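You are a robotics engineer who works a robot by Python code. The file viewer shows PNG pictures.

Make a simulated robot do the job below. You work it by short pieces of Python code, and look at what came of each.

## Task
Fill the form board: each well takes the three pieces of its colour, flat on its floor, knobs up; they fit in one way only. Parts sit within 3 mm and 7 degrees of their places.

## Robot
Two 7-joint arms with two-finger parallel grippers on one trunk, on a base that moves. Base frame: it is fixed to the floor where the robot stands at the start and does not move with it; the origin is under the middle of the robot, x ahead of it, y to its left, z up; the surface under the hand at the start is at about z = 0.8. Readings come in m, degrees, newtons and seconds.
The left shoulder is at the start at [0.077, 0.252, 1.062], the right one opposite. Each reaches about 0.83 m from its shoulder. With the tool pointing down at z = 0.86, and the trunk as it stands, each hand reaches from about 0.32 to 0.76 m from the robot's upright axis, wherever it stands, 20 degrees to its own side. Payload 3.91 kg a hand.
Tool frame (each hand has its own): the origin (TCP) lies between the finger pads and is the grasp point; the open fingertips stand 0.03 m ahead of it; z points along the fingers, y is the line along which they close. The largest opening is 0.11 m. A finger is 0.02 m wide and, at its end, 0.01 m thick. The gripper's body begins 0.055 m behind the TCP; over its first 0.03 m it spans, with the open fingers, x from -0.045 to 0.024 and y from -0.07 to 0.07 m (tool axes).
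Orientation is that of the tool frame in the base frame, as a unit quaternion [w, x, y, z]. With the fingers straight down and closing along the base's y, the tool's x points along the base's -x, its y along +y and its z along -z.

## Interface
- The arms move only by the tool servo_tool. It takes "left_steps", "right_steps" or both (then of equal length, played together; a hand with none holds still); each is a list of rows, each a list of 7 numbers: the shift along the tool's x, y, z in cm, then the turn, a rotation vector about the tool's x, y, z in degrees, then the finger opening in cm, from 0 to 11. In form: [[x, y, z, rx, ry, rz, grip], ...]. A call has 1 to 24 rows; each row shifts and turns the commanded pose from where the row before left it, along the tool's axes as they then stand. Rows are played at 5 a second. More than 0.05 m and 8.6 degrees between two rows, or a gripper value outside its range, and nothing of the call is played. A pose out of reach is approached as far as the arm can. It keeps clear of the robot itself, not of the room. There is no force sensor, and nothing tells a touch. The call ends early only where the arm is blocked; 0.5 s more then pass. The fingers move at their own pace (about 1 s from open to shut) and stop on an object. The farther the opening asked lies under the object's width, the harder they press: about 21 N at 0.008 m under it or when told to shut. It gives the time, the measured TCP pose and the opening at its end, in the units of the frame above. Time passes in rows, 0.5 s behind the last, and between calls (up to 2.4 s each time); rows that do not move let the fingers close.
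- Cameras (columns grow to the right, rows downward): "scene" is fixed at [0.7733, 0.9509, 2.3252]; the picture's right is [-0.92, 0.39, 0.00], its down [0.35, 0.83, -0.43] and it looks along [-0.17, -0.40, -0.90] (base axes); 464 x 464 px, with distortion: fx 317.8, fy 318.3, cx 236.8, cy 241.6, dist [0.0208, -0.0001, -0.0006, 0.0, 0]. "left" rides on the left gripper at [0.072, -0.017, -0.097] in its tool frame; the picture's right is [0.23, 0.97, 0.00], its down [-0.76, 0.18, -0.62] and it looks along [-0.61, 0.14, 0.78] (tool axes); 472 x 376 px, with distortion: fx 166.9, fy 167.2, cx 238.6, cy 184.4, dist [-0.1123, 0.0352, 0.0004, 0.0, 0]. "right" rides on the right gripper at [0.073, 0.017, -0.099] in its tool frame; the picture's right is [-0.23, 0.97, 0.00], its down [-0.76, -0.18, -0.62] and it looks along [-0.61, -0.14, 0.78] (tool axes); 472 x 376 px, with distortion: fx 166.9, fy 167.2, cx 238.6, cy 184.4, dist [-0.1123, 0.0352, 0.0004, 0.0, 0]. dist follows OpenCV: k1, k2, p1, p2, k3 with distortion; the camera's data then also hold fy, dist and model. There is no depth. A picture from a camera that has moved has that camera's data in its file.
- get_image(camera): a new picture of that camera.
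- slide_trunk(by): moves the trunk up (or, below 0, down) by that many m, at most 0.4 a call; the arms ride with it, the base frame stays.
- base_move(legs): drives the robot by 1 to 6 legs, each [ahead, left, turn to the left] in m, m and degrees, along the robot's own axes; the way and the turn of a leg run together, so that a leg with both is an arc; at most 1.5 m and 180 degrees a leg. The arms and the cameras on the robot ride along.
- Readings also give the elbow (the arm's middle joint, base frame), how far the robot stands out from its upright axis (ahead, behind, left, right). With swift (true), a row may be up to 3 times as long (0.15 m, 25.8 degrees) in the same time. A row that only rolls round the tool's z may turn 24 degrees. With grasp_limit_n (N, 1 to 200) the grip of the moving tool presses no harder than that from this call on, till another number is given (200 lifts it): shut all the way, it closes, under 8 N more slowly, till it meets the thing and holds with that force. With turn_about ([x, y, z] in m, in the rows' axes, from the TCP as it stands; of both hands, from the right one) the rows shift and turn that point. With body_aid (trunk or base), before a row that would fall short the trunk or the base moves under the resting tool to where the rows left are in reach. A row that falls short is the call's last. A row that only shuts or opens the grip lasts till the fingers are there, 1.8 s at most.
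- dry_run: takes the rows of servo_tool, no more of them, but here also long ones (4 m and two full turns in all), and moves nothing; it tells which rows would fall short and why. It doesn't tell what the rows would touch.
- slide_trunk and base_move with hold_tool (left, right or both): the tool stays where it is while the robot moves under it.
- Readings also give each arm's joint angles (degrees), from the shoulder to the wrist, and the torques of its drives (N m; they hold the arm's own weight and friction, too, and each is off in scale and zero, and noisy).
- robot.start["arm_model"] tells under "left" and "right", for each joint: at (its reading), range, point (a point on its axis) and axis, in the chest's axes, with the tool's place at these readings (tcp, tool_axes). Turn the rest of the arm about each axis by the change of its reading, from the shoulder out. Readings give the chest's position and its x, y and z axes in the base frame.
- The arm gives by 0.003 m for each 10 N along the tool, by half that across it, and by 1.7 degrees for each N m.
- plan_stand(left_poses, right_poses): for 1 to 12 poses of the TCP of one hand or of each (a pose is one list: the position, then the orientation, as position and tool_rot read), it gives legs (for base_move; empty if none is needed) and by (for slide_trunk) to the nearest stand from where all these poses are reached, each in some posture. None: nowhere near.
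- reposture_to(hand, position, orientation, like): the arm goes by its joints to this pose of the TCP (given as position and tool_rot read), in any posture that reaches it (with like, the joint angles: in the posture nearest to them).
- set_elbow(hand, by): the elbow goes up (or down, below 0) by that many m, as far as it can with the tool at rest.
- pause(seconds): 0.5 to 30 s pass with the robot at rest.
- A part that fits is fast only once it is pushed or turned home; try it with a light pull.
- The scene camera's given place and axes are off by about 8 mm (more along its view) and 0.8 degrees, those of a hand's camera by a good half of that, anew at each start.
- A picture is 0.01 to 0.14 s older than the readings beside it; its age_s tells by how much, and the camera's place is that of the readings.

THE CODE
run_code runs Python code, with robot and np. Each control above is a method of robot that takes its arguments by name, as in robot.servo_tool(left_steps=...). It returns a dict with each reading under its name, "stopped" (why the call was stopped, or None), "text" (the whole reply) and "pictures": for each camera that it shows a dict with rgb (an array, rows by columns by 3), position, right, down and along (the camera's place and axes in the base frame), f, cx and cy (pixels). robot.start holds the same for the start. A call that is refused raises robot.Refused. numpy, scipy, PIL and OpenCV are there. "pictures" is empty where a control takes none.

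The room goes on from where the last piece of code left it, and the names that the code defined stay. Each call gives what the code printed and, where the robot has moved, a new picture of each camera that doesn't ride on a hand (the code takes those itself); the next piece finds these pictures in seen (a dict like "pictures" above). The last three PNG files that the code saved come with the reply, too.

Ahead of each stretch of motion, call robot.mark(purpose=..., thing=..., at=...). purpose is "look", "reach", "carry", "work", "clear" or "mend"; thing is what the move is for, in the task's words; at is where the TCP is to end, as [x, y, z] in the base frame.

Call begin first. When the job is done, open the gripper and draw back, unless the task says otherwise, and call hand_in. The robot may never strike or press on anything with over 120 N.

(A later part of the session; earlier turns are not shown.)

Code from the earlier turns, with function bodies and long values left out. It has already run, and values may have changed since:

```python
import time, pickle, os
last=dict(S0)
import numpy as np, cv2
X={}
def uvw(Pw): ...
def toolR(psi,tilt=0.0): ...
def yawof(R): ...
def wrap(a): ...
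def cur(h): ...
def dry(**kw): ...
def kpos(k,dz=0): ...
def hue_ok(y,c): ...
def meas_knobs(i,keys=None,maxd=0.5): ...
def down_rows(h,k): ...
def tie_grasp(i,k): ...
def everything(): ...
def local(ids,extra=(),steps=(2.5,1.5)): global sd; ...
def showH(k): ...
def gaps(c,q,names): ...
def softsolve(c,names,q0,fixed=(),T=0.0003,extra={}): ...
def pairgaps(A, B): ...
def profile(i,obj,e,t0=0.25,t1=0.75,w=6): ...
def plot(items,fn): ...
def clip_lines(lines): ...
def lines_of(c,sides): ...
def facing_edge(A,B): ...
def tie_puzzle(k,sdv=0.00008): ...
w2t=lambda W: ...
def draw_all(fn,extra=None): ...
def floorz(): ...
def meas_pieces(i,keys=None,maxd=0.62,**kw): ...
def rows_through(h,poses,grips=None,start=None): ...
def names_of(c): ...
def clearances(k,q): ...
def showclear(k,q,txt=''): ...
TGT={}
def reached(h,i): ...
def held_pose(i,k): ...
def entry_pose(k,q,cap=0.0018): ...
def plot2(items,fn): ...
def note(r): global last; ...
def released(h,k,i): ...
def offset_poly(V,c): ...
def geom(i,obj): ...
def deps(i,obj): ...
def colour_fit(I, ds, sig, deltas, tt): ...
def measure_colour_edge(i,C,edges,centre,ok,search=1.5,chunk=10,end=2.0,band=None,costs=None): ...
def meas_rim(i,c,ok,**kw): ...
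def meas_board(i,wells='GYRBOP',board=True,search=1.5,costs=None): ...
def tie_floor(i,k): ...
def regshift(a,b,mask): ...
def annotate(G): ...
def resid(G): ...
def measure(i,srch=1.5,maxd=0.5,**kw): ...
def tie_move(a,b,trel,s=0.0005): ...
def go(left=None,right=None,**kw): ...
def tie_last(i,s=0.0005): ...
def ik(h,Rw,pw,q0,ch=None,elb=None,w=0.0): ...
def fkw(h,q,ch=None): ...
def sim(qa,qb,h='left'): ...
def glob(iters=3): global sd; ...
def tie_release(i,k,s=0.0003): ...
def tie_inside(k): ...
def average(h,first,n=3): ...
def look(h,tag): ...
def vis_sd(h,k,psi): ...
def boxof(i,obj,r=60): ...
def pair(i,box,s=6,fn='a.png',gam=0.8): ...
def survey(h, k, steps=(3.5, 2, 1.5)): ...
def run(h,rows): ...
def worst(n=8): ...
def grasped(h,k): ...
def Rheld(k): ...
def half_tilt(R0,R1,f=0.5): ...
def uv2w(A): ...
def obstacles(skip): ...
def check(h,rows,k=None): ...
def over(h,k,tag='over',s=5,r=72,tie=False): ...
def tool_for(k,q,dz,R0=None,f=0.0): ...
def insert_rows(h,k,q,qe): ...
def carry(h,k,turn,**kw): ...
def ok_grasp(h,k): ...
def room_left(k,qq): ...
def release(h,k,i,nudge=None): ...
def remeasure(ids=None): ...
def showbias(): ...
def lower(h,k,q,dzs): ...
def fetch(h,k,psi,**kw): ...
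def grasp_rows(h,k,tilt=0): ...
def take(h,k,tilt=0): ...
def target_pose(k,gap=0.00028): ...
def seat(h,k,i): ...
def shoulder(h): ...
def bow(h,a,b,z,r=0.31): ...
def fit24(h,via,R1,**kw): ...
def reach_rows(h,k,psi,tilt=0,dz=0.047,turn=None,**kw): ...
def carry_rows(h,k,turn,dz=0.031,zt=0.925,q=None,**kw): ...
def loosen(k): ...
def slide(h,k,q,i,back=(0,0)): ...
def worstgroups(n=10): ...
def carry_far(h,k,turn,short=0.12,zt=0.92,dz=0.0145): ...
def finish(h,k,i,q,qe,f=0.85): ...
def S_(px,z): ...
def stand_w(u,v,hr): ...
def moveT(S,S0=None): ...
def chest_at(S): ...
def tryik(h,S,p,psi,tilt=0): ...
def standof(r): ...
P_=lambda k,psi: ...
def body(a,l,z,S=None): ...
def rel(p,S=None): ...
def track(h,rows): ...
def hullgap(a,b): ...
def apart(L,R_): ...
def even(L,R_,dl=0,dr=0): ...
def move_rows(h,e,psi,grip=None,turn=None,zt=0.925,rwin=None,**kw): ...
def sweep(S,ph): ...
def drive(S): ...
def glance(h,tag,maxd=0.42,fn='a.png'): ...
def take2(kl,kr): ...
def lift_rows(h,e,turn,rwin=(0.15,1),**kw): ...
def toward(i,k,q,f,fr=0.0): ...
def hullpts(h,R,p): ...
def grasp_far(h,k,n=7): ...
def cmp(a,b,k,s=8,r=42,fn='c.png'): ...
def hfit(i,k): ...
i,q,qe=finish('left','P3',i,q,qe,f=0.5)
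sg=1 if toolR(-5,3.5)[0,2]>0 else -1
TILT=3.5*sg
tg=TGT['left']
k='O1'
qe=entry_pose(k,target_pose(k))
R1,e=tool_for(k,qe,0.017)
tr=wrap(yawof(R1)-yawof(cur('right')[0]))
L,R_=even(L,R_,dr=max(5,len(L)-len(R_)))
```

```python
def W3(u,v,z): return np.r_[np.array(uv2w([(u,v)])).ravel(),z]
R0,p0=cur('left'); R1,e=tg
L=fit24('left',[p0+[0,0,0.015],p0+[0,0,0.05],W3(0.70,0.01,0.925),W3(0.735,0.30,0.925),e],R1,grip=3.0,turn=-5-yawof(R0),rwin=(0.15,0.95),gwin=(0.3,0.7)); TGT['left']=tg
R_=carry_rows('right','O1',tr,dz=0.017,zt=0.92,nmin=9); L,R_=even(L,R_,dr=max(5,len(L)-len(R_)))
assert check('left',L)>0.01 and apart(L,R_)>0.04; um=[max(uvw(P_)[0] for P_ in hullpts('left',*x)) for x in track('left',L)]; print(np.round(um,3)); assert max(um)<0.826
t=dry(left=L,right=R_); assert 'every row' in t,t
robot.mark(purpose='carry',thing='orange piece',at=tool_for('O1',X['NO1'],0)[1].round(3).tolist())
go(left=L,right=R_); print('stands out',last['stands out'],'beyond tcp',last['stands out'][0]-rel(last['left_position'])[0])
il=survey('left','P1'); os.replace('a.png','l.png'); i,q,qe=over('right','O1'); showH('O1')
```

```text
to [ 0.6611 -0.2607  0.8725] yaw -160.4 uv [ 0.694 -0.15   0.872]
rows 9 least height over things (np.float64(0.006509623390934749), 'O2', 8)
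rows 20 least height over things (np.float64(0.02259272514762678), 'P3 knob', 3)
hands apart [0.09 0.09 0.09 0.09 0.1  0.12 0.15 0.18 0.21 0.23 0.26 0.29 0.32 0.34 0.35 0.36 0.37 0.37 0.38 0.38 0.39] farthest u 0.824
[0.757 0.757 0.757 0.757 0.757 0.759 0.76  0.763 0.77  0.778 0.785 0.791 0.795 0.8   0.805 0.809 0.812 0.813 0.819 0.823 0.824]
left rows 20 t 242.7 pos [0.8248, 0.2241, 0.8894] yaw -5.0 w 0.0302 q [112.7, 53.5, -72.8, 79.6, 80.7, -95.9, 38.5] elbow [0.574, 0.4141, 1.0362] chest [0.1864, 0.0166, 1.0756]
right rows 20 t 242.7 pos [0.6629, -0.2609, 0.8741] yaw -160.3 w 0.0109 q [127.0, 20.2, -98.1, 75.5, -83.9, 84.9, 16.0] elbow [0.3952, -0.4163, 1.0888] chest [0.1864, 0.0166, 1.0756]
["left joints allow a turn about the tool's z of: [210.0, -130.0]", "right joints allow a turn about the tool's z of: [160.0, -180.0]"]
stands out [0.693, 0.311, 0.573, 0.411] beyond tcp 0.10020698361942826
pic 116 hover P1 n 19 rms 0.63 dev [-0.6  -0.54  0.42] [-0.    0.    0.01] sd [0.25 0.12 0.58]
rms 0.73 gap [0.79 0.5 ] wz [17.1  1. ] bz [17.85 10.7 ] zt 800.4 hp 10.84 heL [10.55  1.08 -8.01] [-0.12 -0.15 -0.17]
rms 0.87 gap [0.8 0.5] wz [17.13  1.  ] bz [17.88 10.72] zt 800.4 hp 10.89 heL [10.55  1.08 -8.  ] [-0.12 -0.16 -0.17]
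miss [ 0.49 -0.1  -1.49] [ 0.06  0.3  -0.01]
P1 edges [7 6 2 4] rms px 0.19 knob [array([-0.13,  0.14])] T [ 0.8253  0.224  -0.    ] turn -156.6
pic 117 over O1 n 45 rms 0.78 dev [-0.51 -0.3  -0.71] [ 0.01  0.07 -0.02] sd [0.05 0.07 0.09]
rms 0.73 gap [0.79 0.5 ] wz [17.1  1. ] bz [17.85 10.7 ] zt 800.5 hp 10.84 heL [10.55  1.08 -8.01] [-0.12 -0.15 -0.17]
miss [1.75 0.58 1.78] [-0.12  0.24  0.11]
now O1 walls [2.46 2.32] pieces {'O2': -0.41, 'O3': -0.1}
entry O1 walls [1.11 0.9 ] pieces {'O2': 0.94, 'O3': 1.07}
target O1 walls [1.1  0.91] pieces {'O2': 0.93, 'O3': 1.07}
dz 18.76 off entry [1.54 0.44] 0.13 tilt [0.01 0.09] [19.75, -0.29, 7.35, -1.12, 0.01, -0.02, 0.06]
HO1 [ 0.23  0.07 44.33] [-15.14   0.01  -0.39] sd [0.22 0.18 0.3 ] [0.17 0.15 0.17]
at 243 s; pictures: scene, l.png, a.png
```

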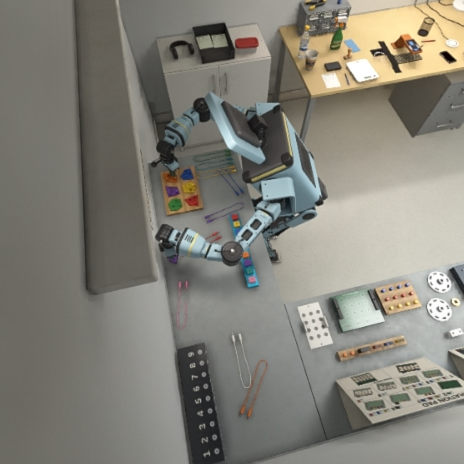

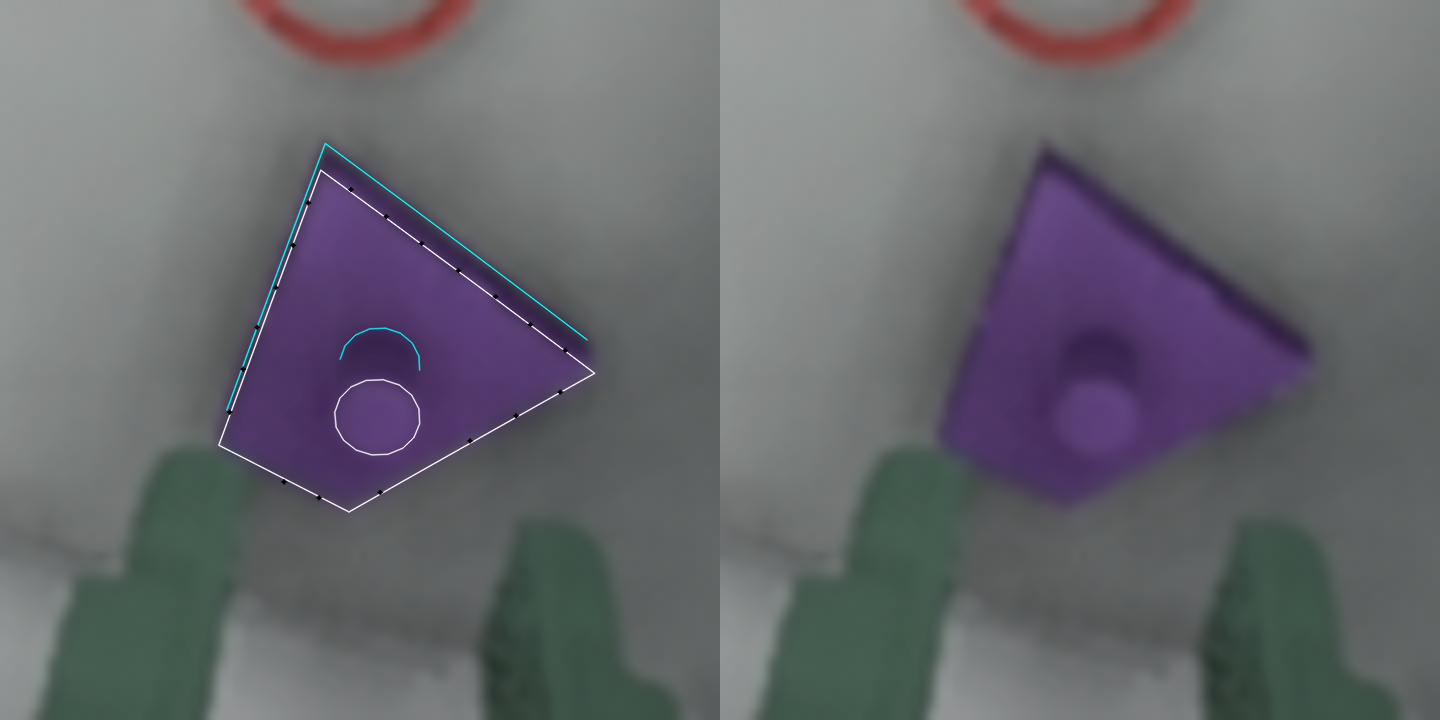

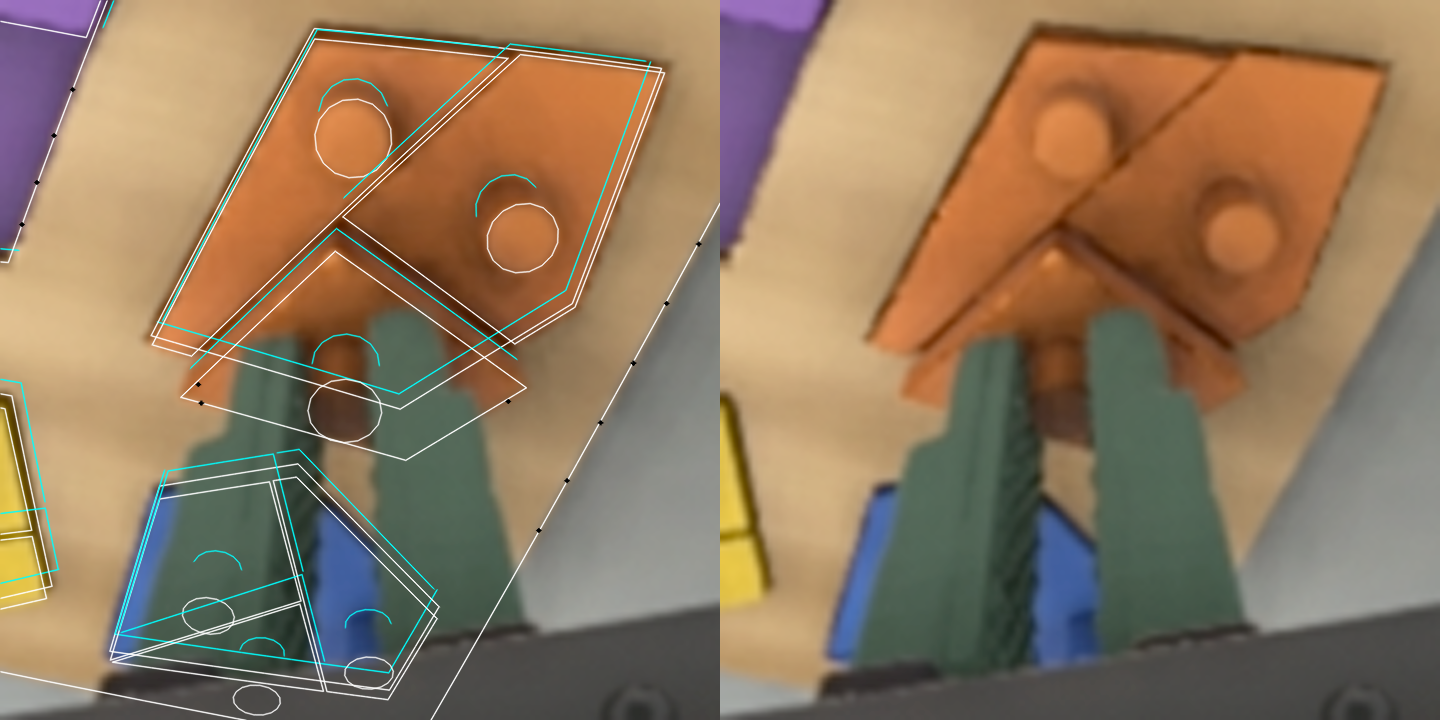

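```python
loosen('P1'); glob()
L=grasp_rows('left','P1',TILT); print(max(uvw(P_)[0] for P_ in hullpts('left',*track('left',L)[-1])))
R0,p0=cur('right'); Re,pe=tool_for('O1',toward(i,'O1',target_pose('O1'),0.85,0.0),0,R0); ps=[(Re,pe+[0,0,z/1000]) for z in(17,15.2,13.8,13.0)]; TGT['right']=ps[-1]; R_=rows_through('right',ps)
L,R_=even(L,R_); robot.mark(purpose='reach',thing='purple piece',at=kpos('P1').round(3).tolist()); go(left=L,right=R_)
il=grasped('left','P1'); os.replace('a.png','l.png'); print(last['left_width'],X['HP1'])
i,q,qe=over('right','O1','low',6,60)
```

```text
rms 0.73 gap [0.79 0.5 ] wz [17.1  1. ] bz [17.85 10.7 ] zt 800.5 hp 10.84 heL [10.55  1.08 -8.01] [-0.12 -0.15 -0.17]
left correction [ -0.3   0.1 -45.4]
0.8250736743083245
left rows 6 t 244.5 pos [0.8239, 0.223, 0.8447] yaw -5.0 w 0.0109 q [107.9, 53.4, -73.3, 79.5, 78.7, -91.2, 38.5] elbow [0.5724, 0.4139, 1.0181] chest [0.1863, 0.0165, 1.0757]
right rows 6 t 244.5 pos [0.6602, -0.2592, 0.8678] yaw -160.3 w 0.0109 q [126.4, 20.4, -98.4, 76.1, -84.4, 84.2, 16.3] elbow [0.3973, -0.4151, 1.0842] chest [0.1863, 0.0165, 1.0757]
["left joints allow a turn about the tool's z of: [210.0, -130.0]", "right joints allow a turn about the tool's z of: [150.0, -180.0]"]
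pic 118 grasp P1 n 19 rms 0.77 dev [0.53 0.19 0.22] [ 0.    0.01 -0.  ] sd [0.39 0.51 0.43]
rms 0.73 gap [0.79 0.5 ] wz [17.1  1. ] bz [17.85 10.71] zt 800.4 hp 10.84 heL [10.54  1.08 -8.01] [-0.12 -0.15 -0.17]
miss [ 0.32 -0.2   0.22] [ 0.14  0.31 -0.04]
HP1 [ 1.68 -0.04 44.07] [5.04 0.12 3.05] sd [0.36 0.23 0.51] [0.3  0.16 0.17]
turned in the grip by -0.02 width 0.0109
0.0109 [ 0.00168273 -0.00004037  0.0440731   0.08790129  0.00211953  0.05327196]
pic 119 low O1 n 42 rms 0.70 dev [-0.3  -1.13 -0.72] [ 0.04  0.05 -0.07] sd [0.04 0.06 0.08]
rms 0.73 gap [0.79 0.5 ] wz [17.1  1. ] bz [17.86 10.71] zt 800.5 hp 10.84 heL [10.54  1.08 -8.01] [-0.12 -0.15 -0.17]
miss [-0.6   0.41 -1.4 ] [ 0.02 -0.03  0.02]
now O1 walls [0.53 0.9 ] pieces {'O2': 0.81, 'O3': 1.53}
entry O1 walls [1.11 0.91] pieces {'O2': 0.94, 'O3': 1.08}
target O1 walls [1.1  0.91] pieces {'O2': 0.93, 'O3': 1.08}
dz 11.51 off entry [-0.4   0.44] 0.23 tilt [0.04 0.11] [21.02, 0.85, 7.13, -0.36, -0.04, -0.05, 0.03]
at 245 s; pictures: scene, l.png, a.png
```

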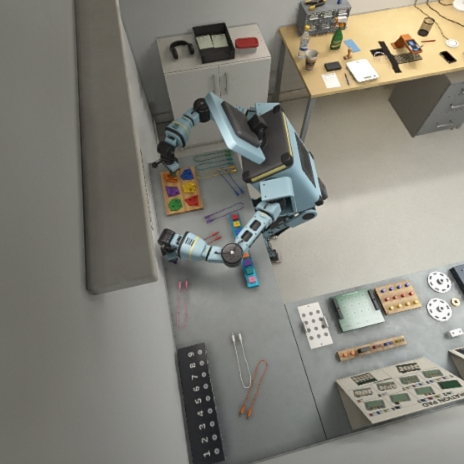

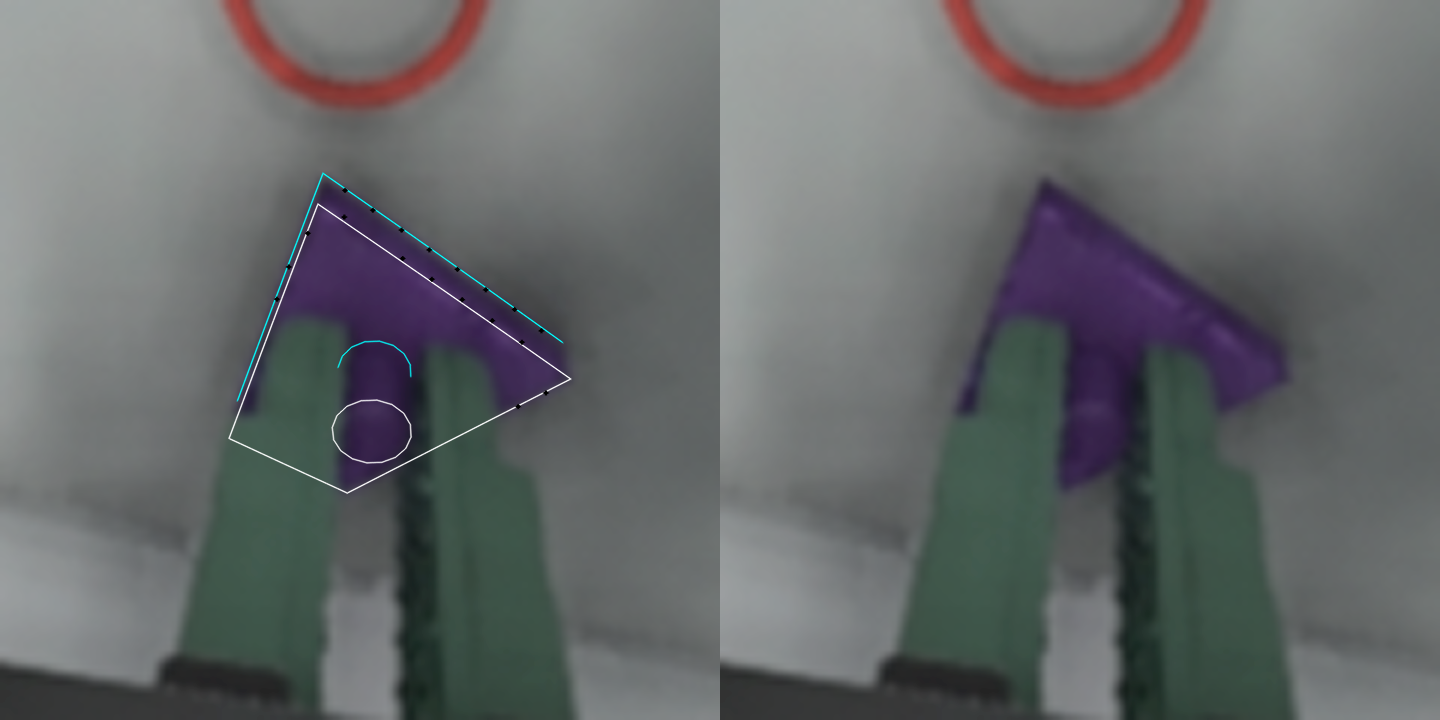

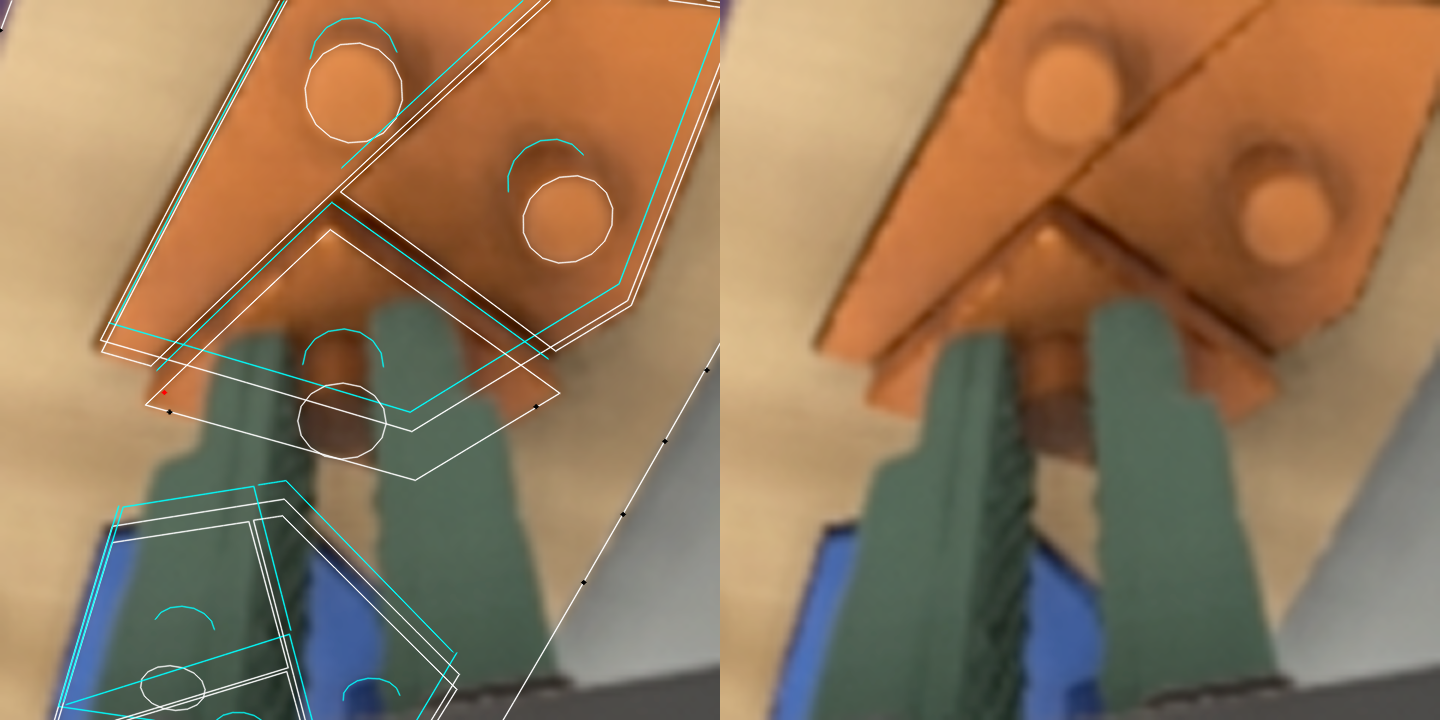

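```python
robot.mark(purpose='carry',thing='orange piece',at=tool_for('O1',X['NO1'],0)[1].round(3).tolist())
lower('right','O1',toward(i,'O1',q,0.6,0.0),[10.2,8.6,7.2])
i,q,qe=over('right','O1','low',6,60)
```

```text
correction [ 0.24 -0.26] yaw 0.00
right rows 3 t 245.4 pos [0.661, -0.2599, 0.8623] yaw -160.3 w 0.0109 q [126.0, 20.4, -98.5, 76.1, -84.7, 83.9, 16.3] elbow [0.3933, -0.4154, 1.0808] chest [0.1864, 0.0165, 1.0757]
["right joints allow a turn about the tool's z of: [150.0, -180.0]"]
pic 120 low O1 n 41 rms 0.61 dev [-0.83 -0.59 -0.52] [ 0.07  0.05 -0.05] sd [0.04 0.06 0.08]
rms 0.73 gap [0.79 0.5 ] wz [17.1  1. ] bz [17.86 10.71] zt 800.5 hp 10.84 heL [10.53  1.07 -8.01] [-0.12 -0.15 -0.17]
miss [-0.21  0.01 -0.2 ] [-0.    0.01  0.01]
now O1 walls [0.57 0.74] pieces {'O2': 0.99, 'O3': 1.39}
entry O1 walls [1.11 0.91] pieces {'O2': 0.94, 'O3': 1.08}
target O1 walls [1.1  0.92] pieces {'O2': 0.93, 'O3': 1.08}
dz 7.00 off entry [-0.39  0.19] 0.25 tilt [0.03 0.11] [20.19, -0.56, 7.03, -0.25, -0.02, -0.05, -0.07]
at 245 s; pictures: scene, a.png
```

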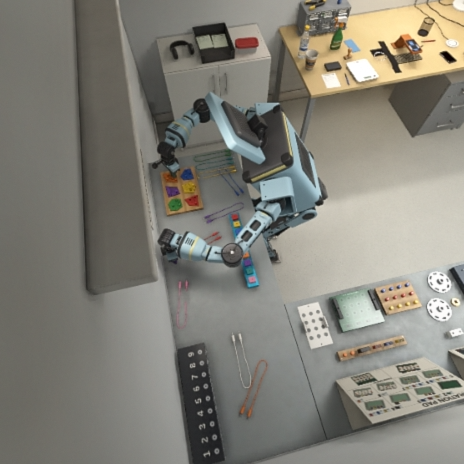

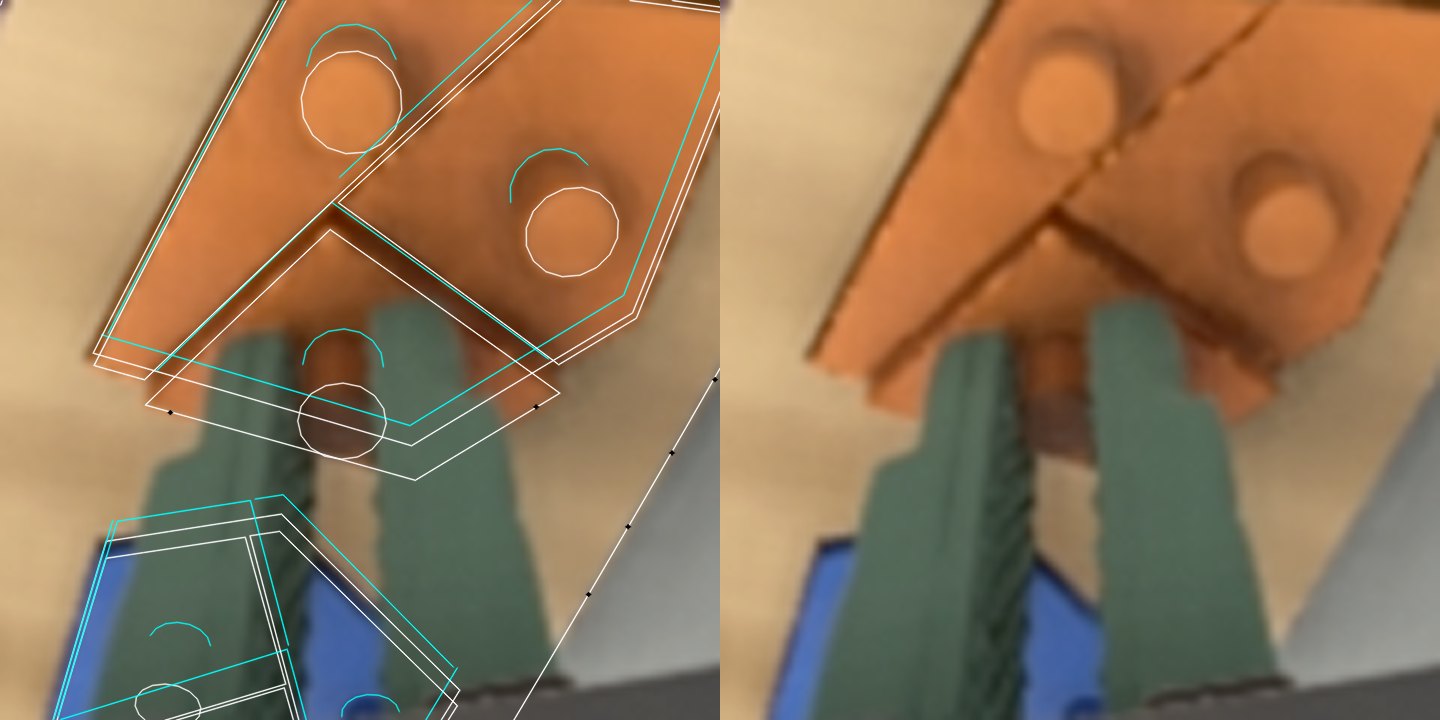

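```python
lower('right','O1',toward(i,'O1',q,0.8,0.0),[5.2,2.6,0.5])
i,q,qe=over('right','O1','in',6,60)
```

```text
correction [ 0.32 -0.14] yaw 0.00
right rows 3 t 246.3 pos [0.6605, -0.2602, 0.8564] yaw -160.3 w 0.0109 q [125.3, 20.3, -98.7, 75.8, -85.1, 83.3, 16.2] elbow [0.3961, -0.4148, 1.0776] chest [0.1864, 0.0165, 1.0757]
["right joints allow a turn about the tool's z of: [150.0, -180.0]"]
pic 121 in O1 n 39 rms 0.57 dev [-0.32 -1.   -0.69] [ 0.07  0.06 -0.01] sd [0.03 0.05 0.07]
rms 0.73 gap [0.79 0.5 ] wz [17.11  1.  ] bz [17.86 10.71] zt 800.5 hp 10.84 heL [10.53  1.07 -8.01] [-0.12 -0.15 -0.17]
miss [ 0.17  0.04 -0.33] [0.06 0.   0.01]
now O1 walls [1.06 1.04] pieces {'O2': 0.74, 'O3': 0.93}
entry O1 walls [1.11 0.91] pieces {'O2': 0.94, 'O3': 1.08}
target O1 walls [1.1  0.92] pieces {'O2': 0.93, 'O3': 1.08}
dz 0.18 off entry [0.09 0.11] 0.26 tilt [0.03 0.17] [19.82, 0.18, 7.55, 0.01, -0.09, -0.1, 0.05]
at 246 s; pictures: scene, a.png
```

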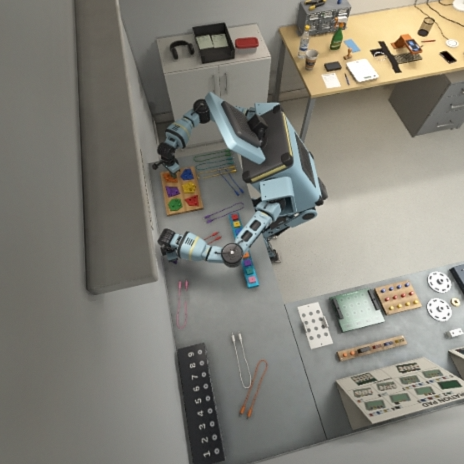

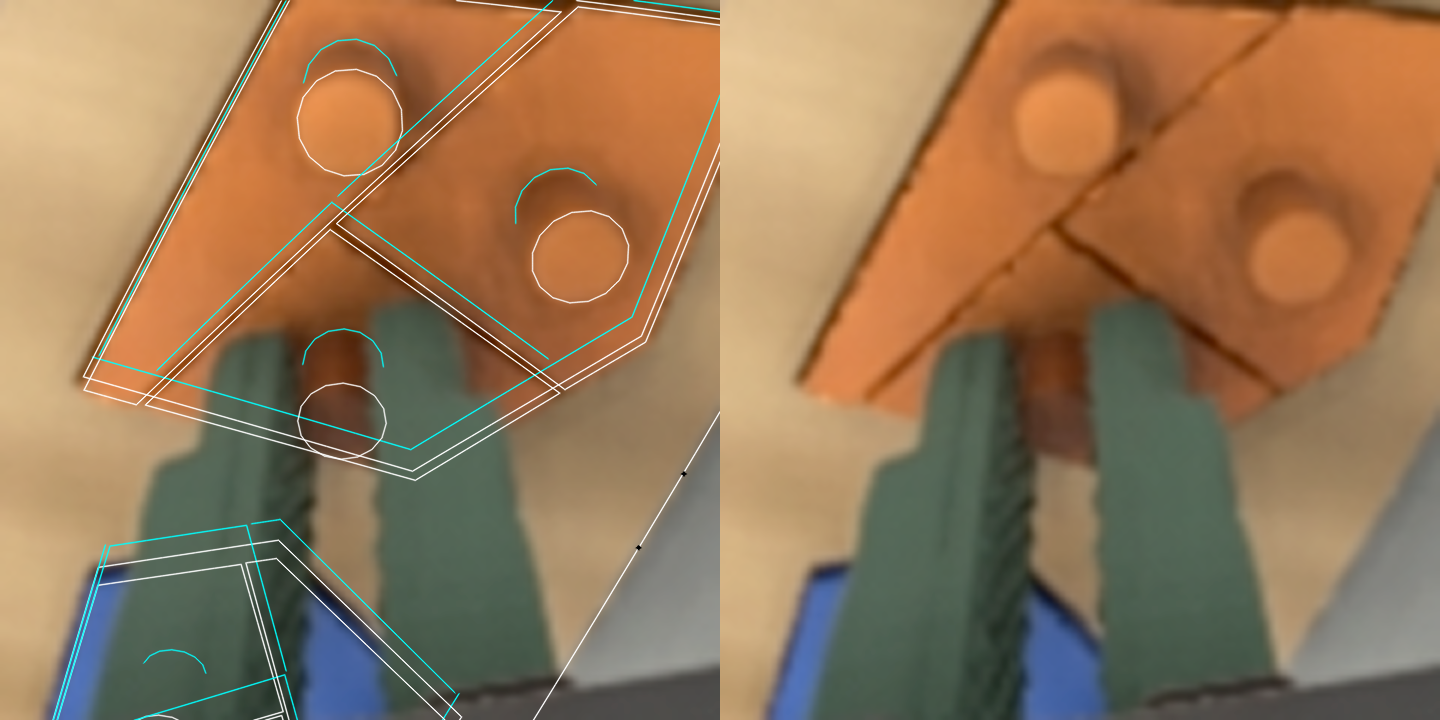

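```python
j=release('right','O1',i)
k='P1'; q=target_pose(k); showclear(k,q,'target'); R0,p0=cur('left'); R1,e=tool_for(k,q,0.034,R0,0.5); print(yawof(R1),uvw(e)); tl=yawof(R1)-yawof(R0); print(tl)
via=[p0+[0,0,0.012],W3(0.762,0.352,0.89),W3(0.715,0.30,0.92),W3(0.695,0.12,0.925),W3(0.703,-0.045,0.92),e+[0,0,0.018],e]
L=fit24('left',via,R1,turn=tl,rwin=(0.16,0.99)); TGT['left']=(R1,e); tg=TGT['left']
R_=move_rows('right',body(0.47,-0.32,0.99),yawof(cur('right')[0]),grip=6.0,zt=0.93); print(len(L),len(R_)); print(R_[:,6].round(1),[round(x[1][2],3) for x in track('right',R_)])
L,R_=even(L,R_); check('left',L,k); check('right',R_); apart(L,R_); print(np.round([max(uvw(P_)[0] for P_ in hullpts('left',*x)) for x in track('left',L)],3))
print('piece tilt on the way',np.round([np.degrees(np.arccos(abs((x[0]@Rheld(k))[2,2]))) for x in track('left',L)],1))
print(dry(left=L,right=R_) if len(L)<=24 else 'long')
```

```text
right rows 1 t 246.8 pos [0.6604, -0.2603, 0.8563] yaw -160.3 w 0.0198 q [125.3, 20.3, -98.7, 75.9, -85.1, 83.3, 16.2] elbow [0.3961, -0.4148, 1.0776] chest [0.1863, 0.0165, 1.0757]
["right joints allow a turn about the tool's z of: [150.0, -180.0]"]
pic 122 open O1 n 34 rms 0.47 dev [-0.21 -0.79 -0.43] [ 0.    0.02 -0.05] sd [0.03 0.16 0.18]
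hand moved on release [-0.1   0.27  0.17]
left at O1 walls [1.06 1.04] pieces {'O2': 0.74, 'O3': 0.93}
target P1 walls [1.03 1.15] pieces {'P2': 0.92, 'P3': 1.12}
-161.5371974374444 [ 0.71263953 -0.06960089  0.88926152]
-156.48115750109798
24 11
[2.  2.  2.  2.1 2.9 3.7 4.5 5.4 6.  6.  6. ] [np.float64(0.856), np.float64(0.862), np.float64(0.88), np.float64(0.907), np.float64(0.923), np.float64(0.936), np.float64(0.949), np.float64(0.961), np.float64(0.973), np.float64(0.983), np.float64(0.988), np.float64(0.99)]
rows 24 least height over things (np.float64(0.023634795190622504), 'P2', 23)
rows 24 least height over things (np.float64(0.06345525853493594), 'B3', 3)
hands apart [0.38 0.38 0.38 0.39 0.42 0.44 0.46 0.46 0.46 0.45 0.44 0.41 0.39 0.36 0.33 0.31 0.29 0.26 0.23 0.21 0.19 0.18 0.17 0.16 0.16] farthest u 0.826
[0.826 0.826 0.825 0.822 0.817 0.806 0.793 0.785 0.78  0.778 0.776 0.774 0.771 0.767 0.763 0.759 0.759 0.762 0.765 0.768 0.776 0.79  0.801 0.808 0.81 ]
piece tilt on the way [0.2 0.2 0.2 0.2 0.2 0.2 0.1 0.1 0.1 0.1 0.1 0.1 0.1 0.1 0.  0.  0.  0.  0.  0.  0.  0.1 0.1 0.1 0.1]
every row is in reach
at 247 s; pictures: scene, o.png
```

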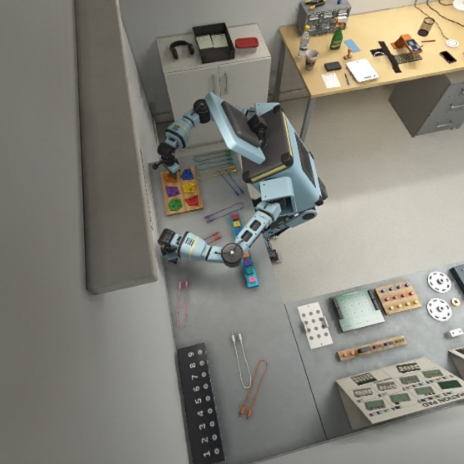

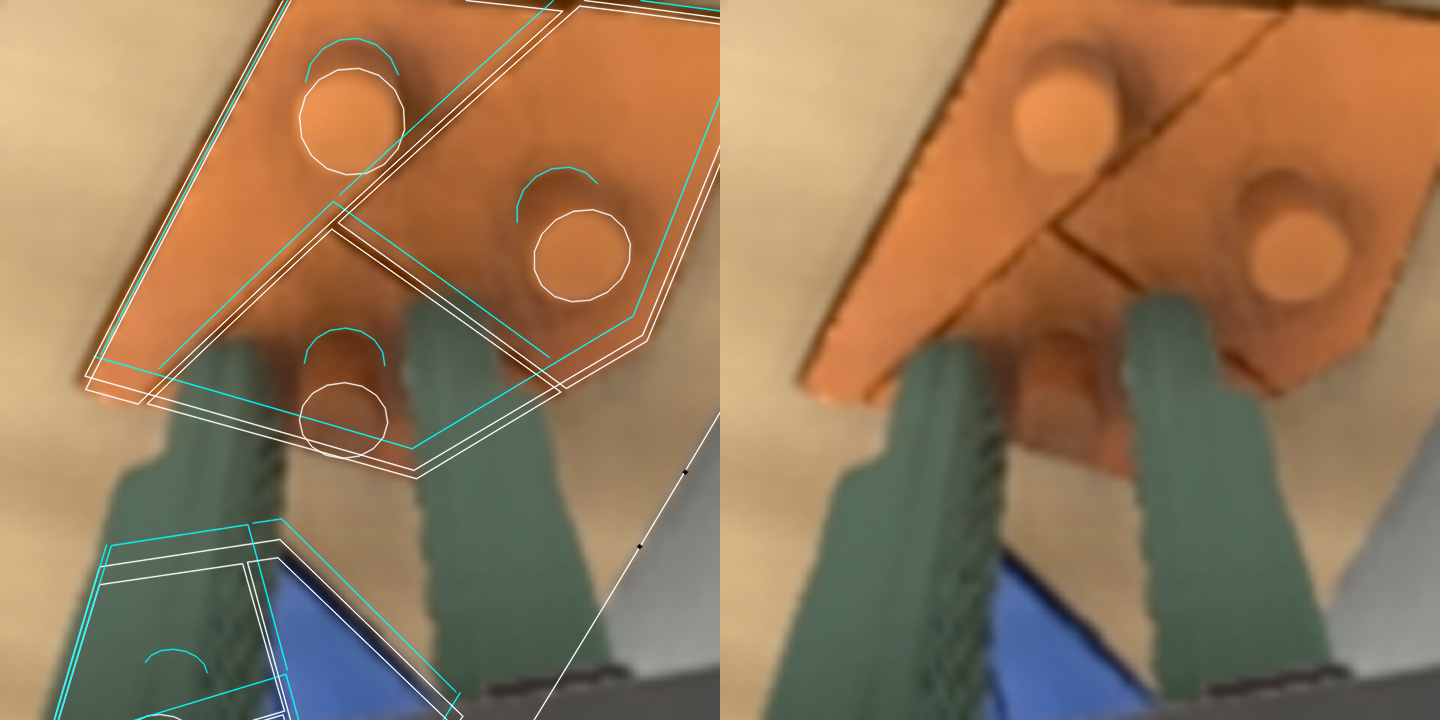

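```python
robot.mark(purpose='carry',thing='purple piece',at=tool_for('P1',X['NP1'],0)[1].round(3).tolist())
TGT['left']=tg; go(left=L,right=R_); i,q,qe=over('left','P1'); showH('P1'); cmp(118,i,'P1',s=7,r=50)
print('stands out',last['stands out'],'beyond tcp',last['stands out'][0]-rel(last['left_position'])[0])
```

```text
left rows 24 t 252.1 pos [0.6919, -0.1841, 0.8896] yaw -161.5 w 0.0109 q [118.8, -1.5, -80.8, 53.8, 84.7, -95.3, -87.6] elbow [0.5848, 0.1056, 1.0555] chest [0.1858, 0.0152, 1.0773]
right rows 24 t 252.1 pos [0.473, -0.4218, 0.9894] yaw -160.3 w 0.0599 q [139.7, 61.3, -92.6, 109.7, -77.5, 99.3, 10.5] elbow [0.1982, -0.5465, 1.123] chest [0.1858, 0.0152, 1.0773]
["left joints allow a turn about the tool's z of: [80.0, -260.0]", "right joints allow a turn about the tool's z of: [160.0, -180.0]"]
pic 123 over P1 n 40 rms 0.68 dev [0.39 0.5  0.31] [ 0.03  0.02 -0.  ] sd [0.09 0.13 0.1 ]
rms 0.72 gap [0.79 0.5 ] wz [17.11  1.  ] bz [17.87 10.72] zt 800.5 hp 10.84 heL [10.53  1.08 -8.02] [-0.12 -0.16 -0.17]
miss [-0.08 -0.51  0.59] [-0.08 -0.24  0.02]
now P1 walls [1.11 0.64] pieces {'P2': 0.74, 'P3': 1.59}
entry P1 walls [1.01 1.14] pieces {'P2': 0.95, 'P3': 1.12}
target P1 walls [1.03 1.15] pieces {'P2': 0.92, 'P3': 1.12}
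dz 34.57 off entry [ 0.1  -0.52] -0.15 tilt [-2.59 -1.  ] [19.5, 0.07, 7.04, 0.71, -0.02, -0.12, 0.09]
HP1 [ 1.67 -0.09 44.07] [4.87 0.12 3.06] sd [0.36 0.22 0.51] [0.26 0.16 0.17]
stands out [0.677, 0.31, 0.308, 0.598] beyond tcp 0.07771863769912457
at 252 s; pictures: scene, a.png, c.png
```

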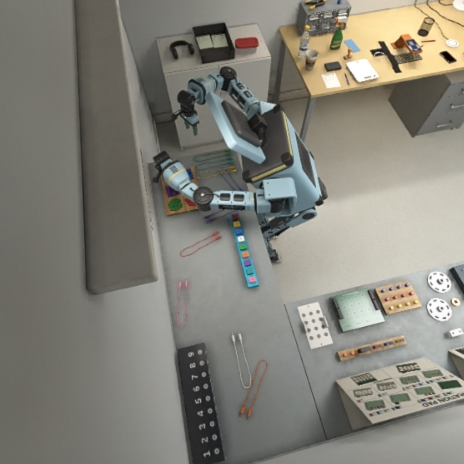

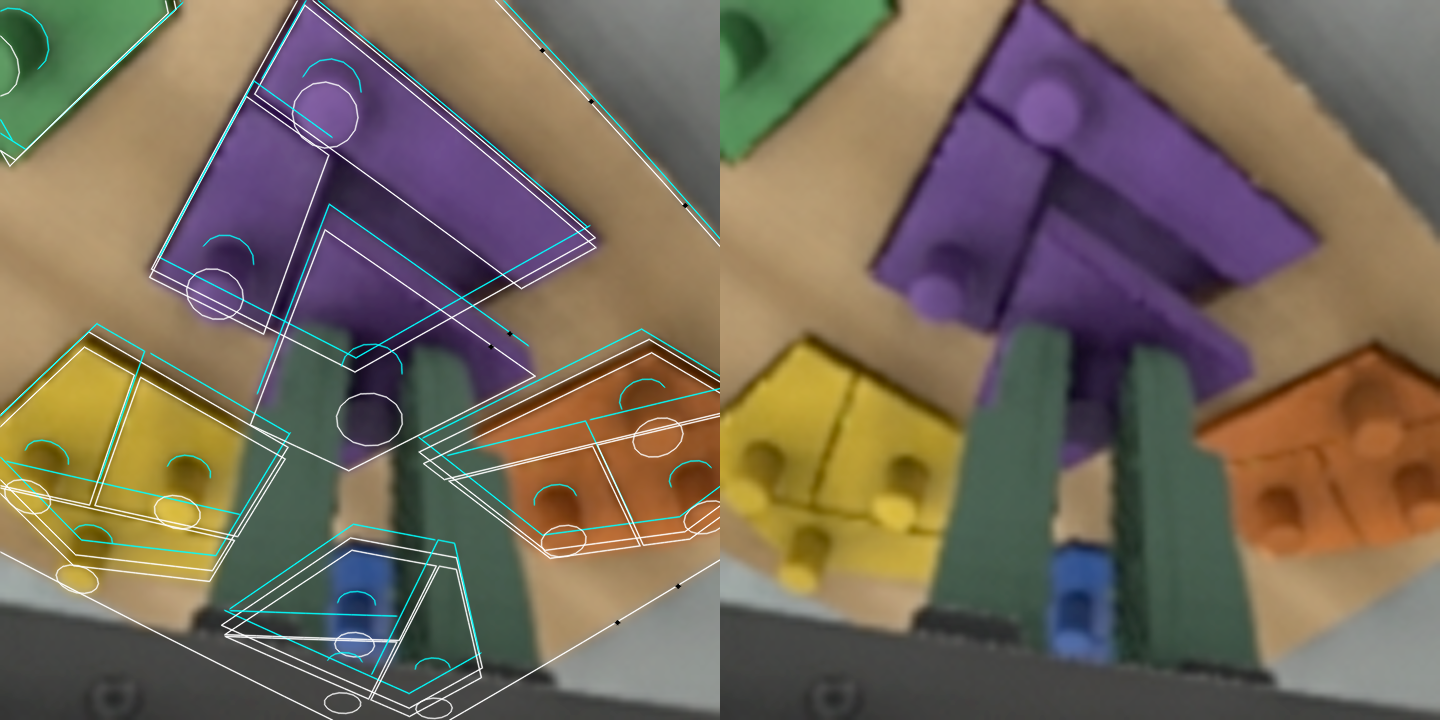

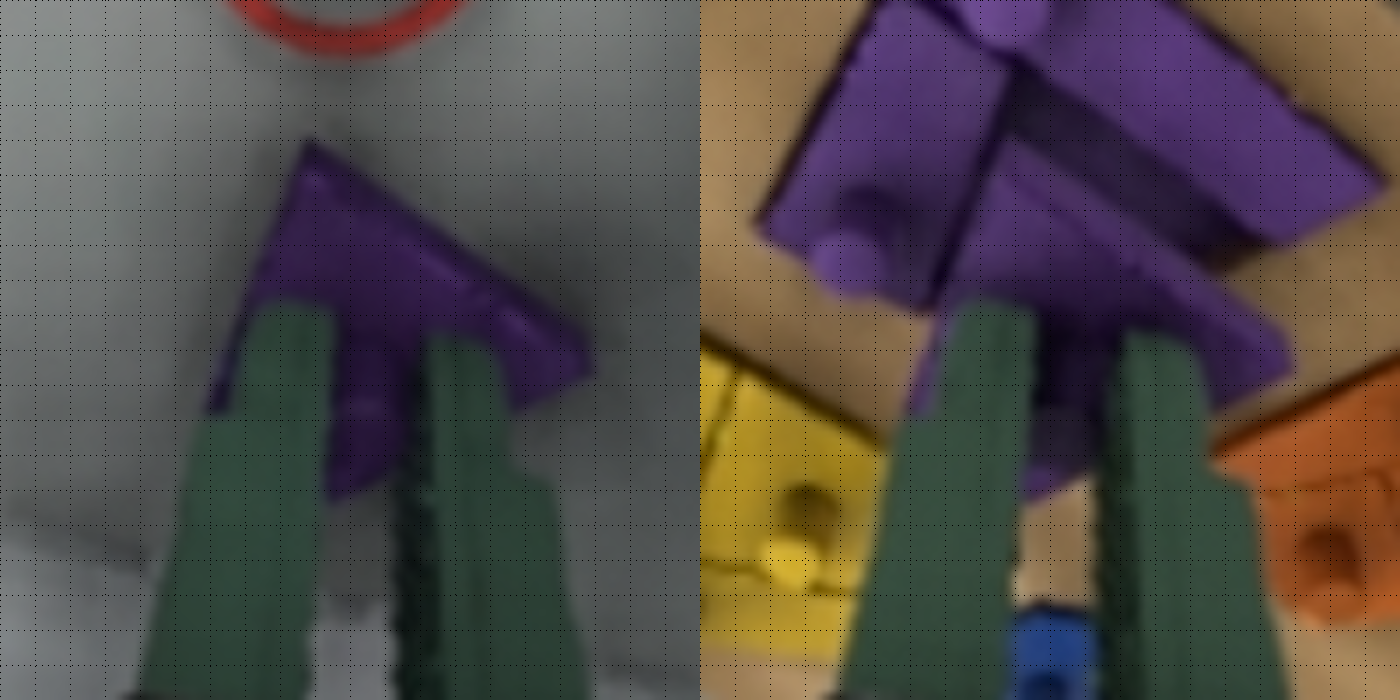

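```python
lower('left','P1',toward(i,'P1',q,0.7,0.0),[30,23,16.5,13.2])
i,q,qe=over('left','P1','low',6,60)
```

```text
correction [-0.05  0.36] yaw -0.00
left rows 4 t 253.3 pos [0.6925, -0.1831, 0.8668] yaw -161.4 w 0.0109 q [116.6, -1.3, -81.4, 53.8, 83.4, -93.6, -87.8] elbow [0.5826, 0.1055, 1.0394] chest [0.1858, 0.0152, 1.0773]
["left joints allow a turn about the tool's z of: [80.0, -260.0]"]
pic 124 low P1 n 37 rms 0.87 dev [ 0.68 -0.1   0.36] [0.04 0.02 0.02] sd [0.06 0.12 0.09]
rms 0.72 gap [0.79 0.5 ] wz [17.11  1.  ] bz [17.87 10.72] zt 800.5 hp 10.84 heL [10.54  1.08 -8.02] [-0.12 -0.16 -0.17]
miss [ 0.86  0.52 -1.22] [0.02 0.07 0.13]
now P1 walls [1.87 1.83] pieces {'P2': 0.12, 'P3': 0.86}
entry P1 walls [1.01 1.14] pieces {'P2': 0.95, 'P3': 1.12}
target P1 walls [1.04 1.15] pieces {'P2': 0.92, 'P3': 1.12}
dz 11.94 off entry [0.85 0.39] -0.04 tilt [-2.66 -0.98] [19.12, -0.99, 6.84, 0.93, -0.15, -0.02, 0.02]
at 253 s; pictures: scene, a.png
```

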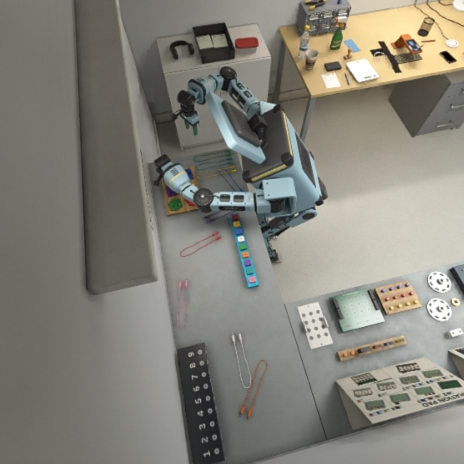

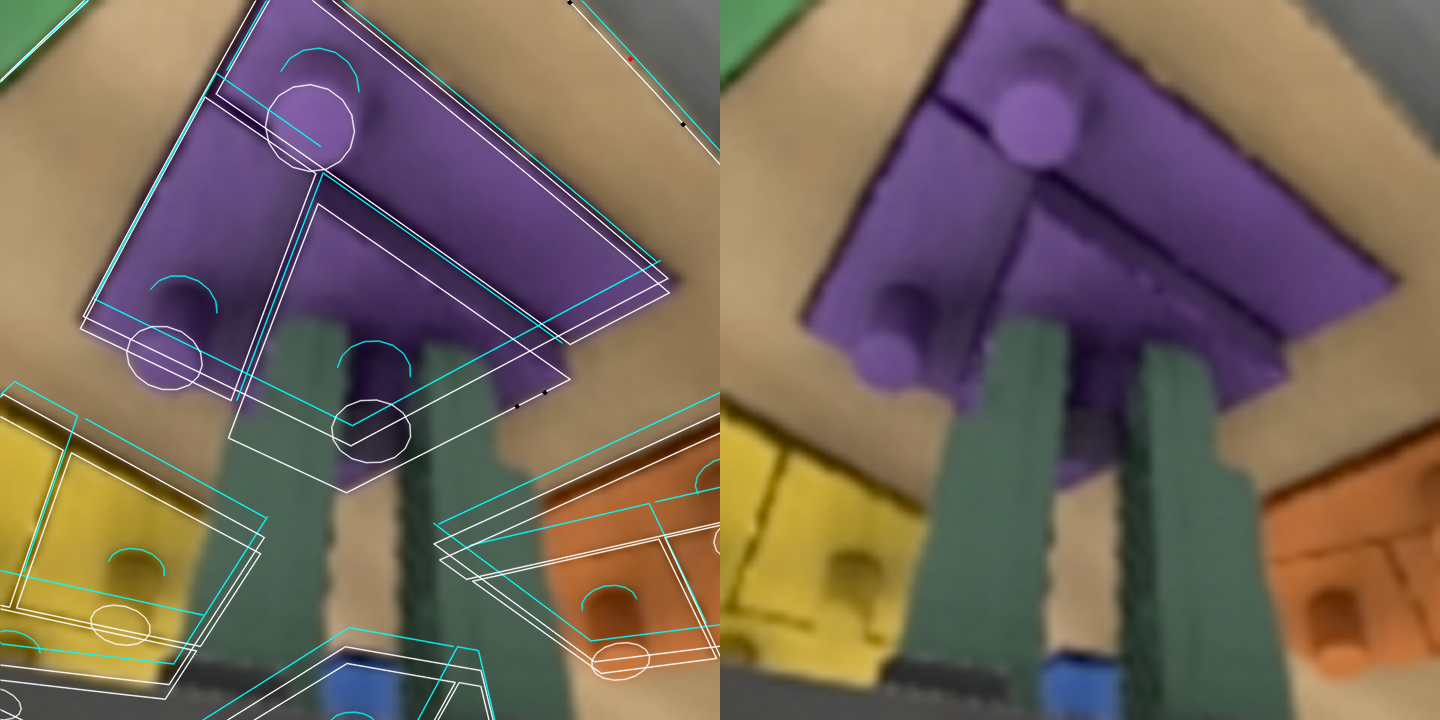

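```python
lower('left','P1',toward(i,'P1',q,1.0,0.0)+[0.0003,0,0],[11.5,9.6,7.4])
i,q,qe=over('left','P1','low',6,60)
```

```text
correction [-0.53 -0.39] yaw -0.00
left rows 3 t 254.4 pos [0.6916, -0.1841, 0.8605] yaw -161.4 w 0.0109 q [116.2, -1.3, -81.6, 54.0, 83.1, -93.2, -87.6] elbow [0.5883, 0.1052, 1.0395] chest [0.1858, 0.0152, 1.0773]
["left joints allow a turn about the tool's z of: [80.0, -260.0]"]
pic 125 low P1 n 38 rms 0.68 dev [1.24 0.47 0.73] [ 0.04  0.02 -0.01] sd [0.06 0.13 0.11]
rms 0.72 gap [0.78 0.5 ] wz [17.12  1.  ] bz [17.88 10.72] zt 800.5 hp 10.84 heL [10.55  1.08 -8.03] [-0.12 -0.16 -0.17]
miss [-0.35 -0.13 -0.21] [-0.02 -0.04 -0.01]
now P1 walls [1.06 1.01] pieces {'P2': 0.89, 'P3': 1.23}
entry P1 walls [1.01 1.14] pieces {'P2': 0.95, 'P3': 1.11}
target P1 walls [1.04 1.15] pieces {'P2': 0.93, 'P3': 1.12}
dz 7.18 off entry [ 0.03 -0.13] -0.05 tilt [-2.62 -1.  ] [19.32, -1.19, 6.7, 0.73, -0.1, -0.04, 0.01]
at 254 s; pictures: scene, a.png
```

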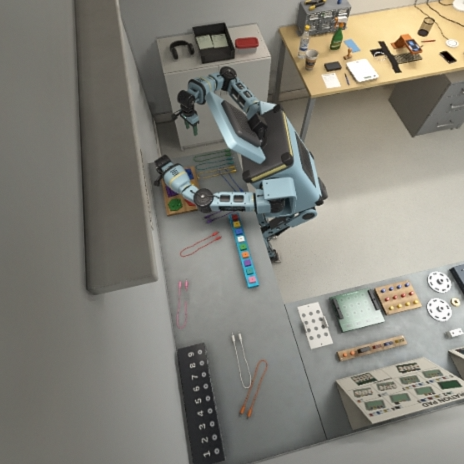

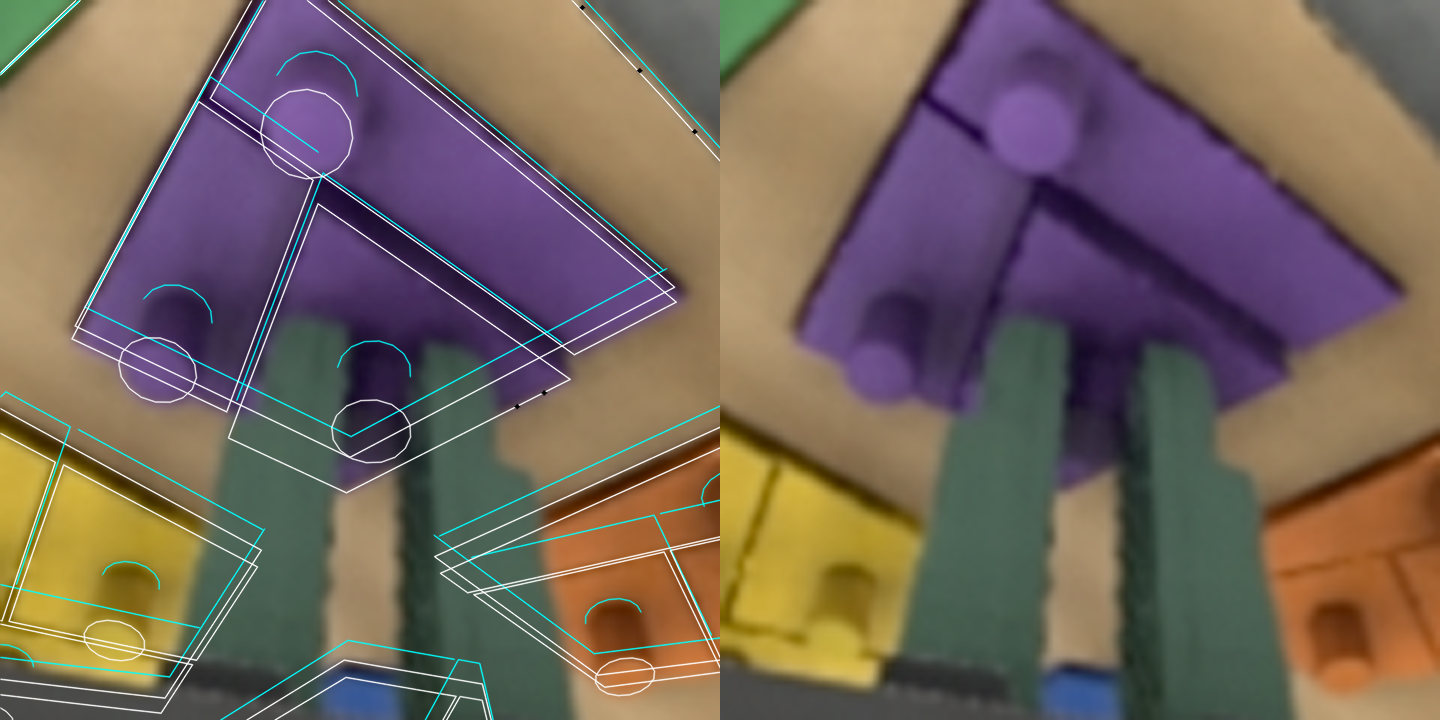

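```python
lower('left','P1',toward(i,'P1',q,0.8,0.0)+[0.0002,0,0],[5.2,2.7,0.6])
i,q,qe=over('left','P1','in',6,60)
```

```text
correction [0.19 0.11] yaw -0.00
left rows 3 t 255.2 pos [0.6923, -0.1845, 0.8559] yaw -161.4 w 0.0109 q [115.6, -1.4, -81.7, 53.8, 82.7, -92.8, -87.8] elbow [0.5831, 0.1041, 1.0354] chest [0.1858, 0.0152, 1.0773]
["left joints allow a turn about the tool's z of: [80.0, -260.0]"]
pic 126 in P1 n 38 rms 0.78 dev [0.78 0.22 0.13] [0.02 0.   0.02] sd [0.06 0.12 0.09]
rms 0.72 gap [0.78 0.5 ] wz [17.12  1.  ] bz [17.88 10.73] zt 800.5 hp 10.84 heL [10.56  1.08 -8.04] [-0.12 -0.16 -0.17]
miss [-0.14 -0.26  0.34] [0.01 0.   0.03]
now P1 walls [1.12 0.92] pieces {'P2': 0.82, 'P3': 1.4}
entry P1 walls [1.01 1.14] pieces {'P2': 0.95, 'P3': 1.11}
target P1 walls [1.04 1.15] pieces {'P2': 0.93, 'P3': 1.12}
dz 0.94 off entry [ 0.1  -0.28] -0.02 tilt [-2.62 -0.98] [19.47, -1.2, 6.96, 0.68, -0.04, -0.13, 0.03]
at 255 s; pictures: scene, a.png
```

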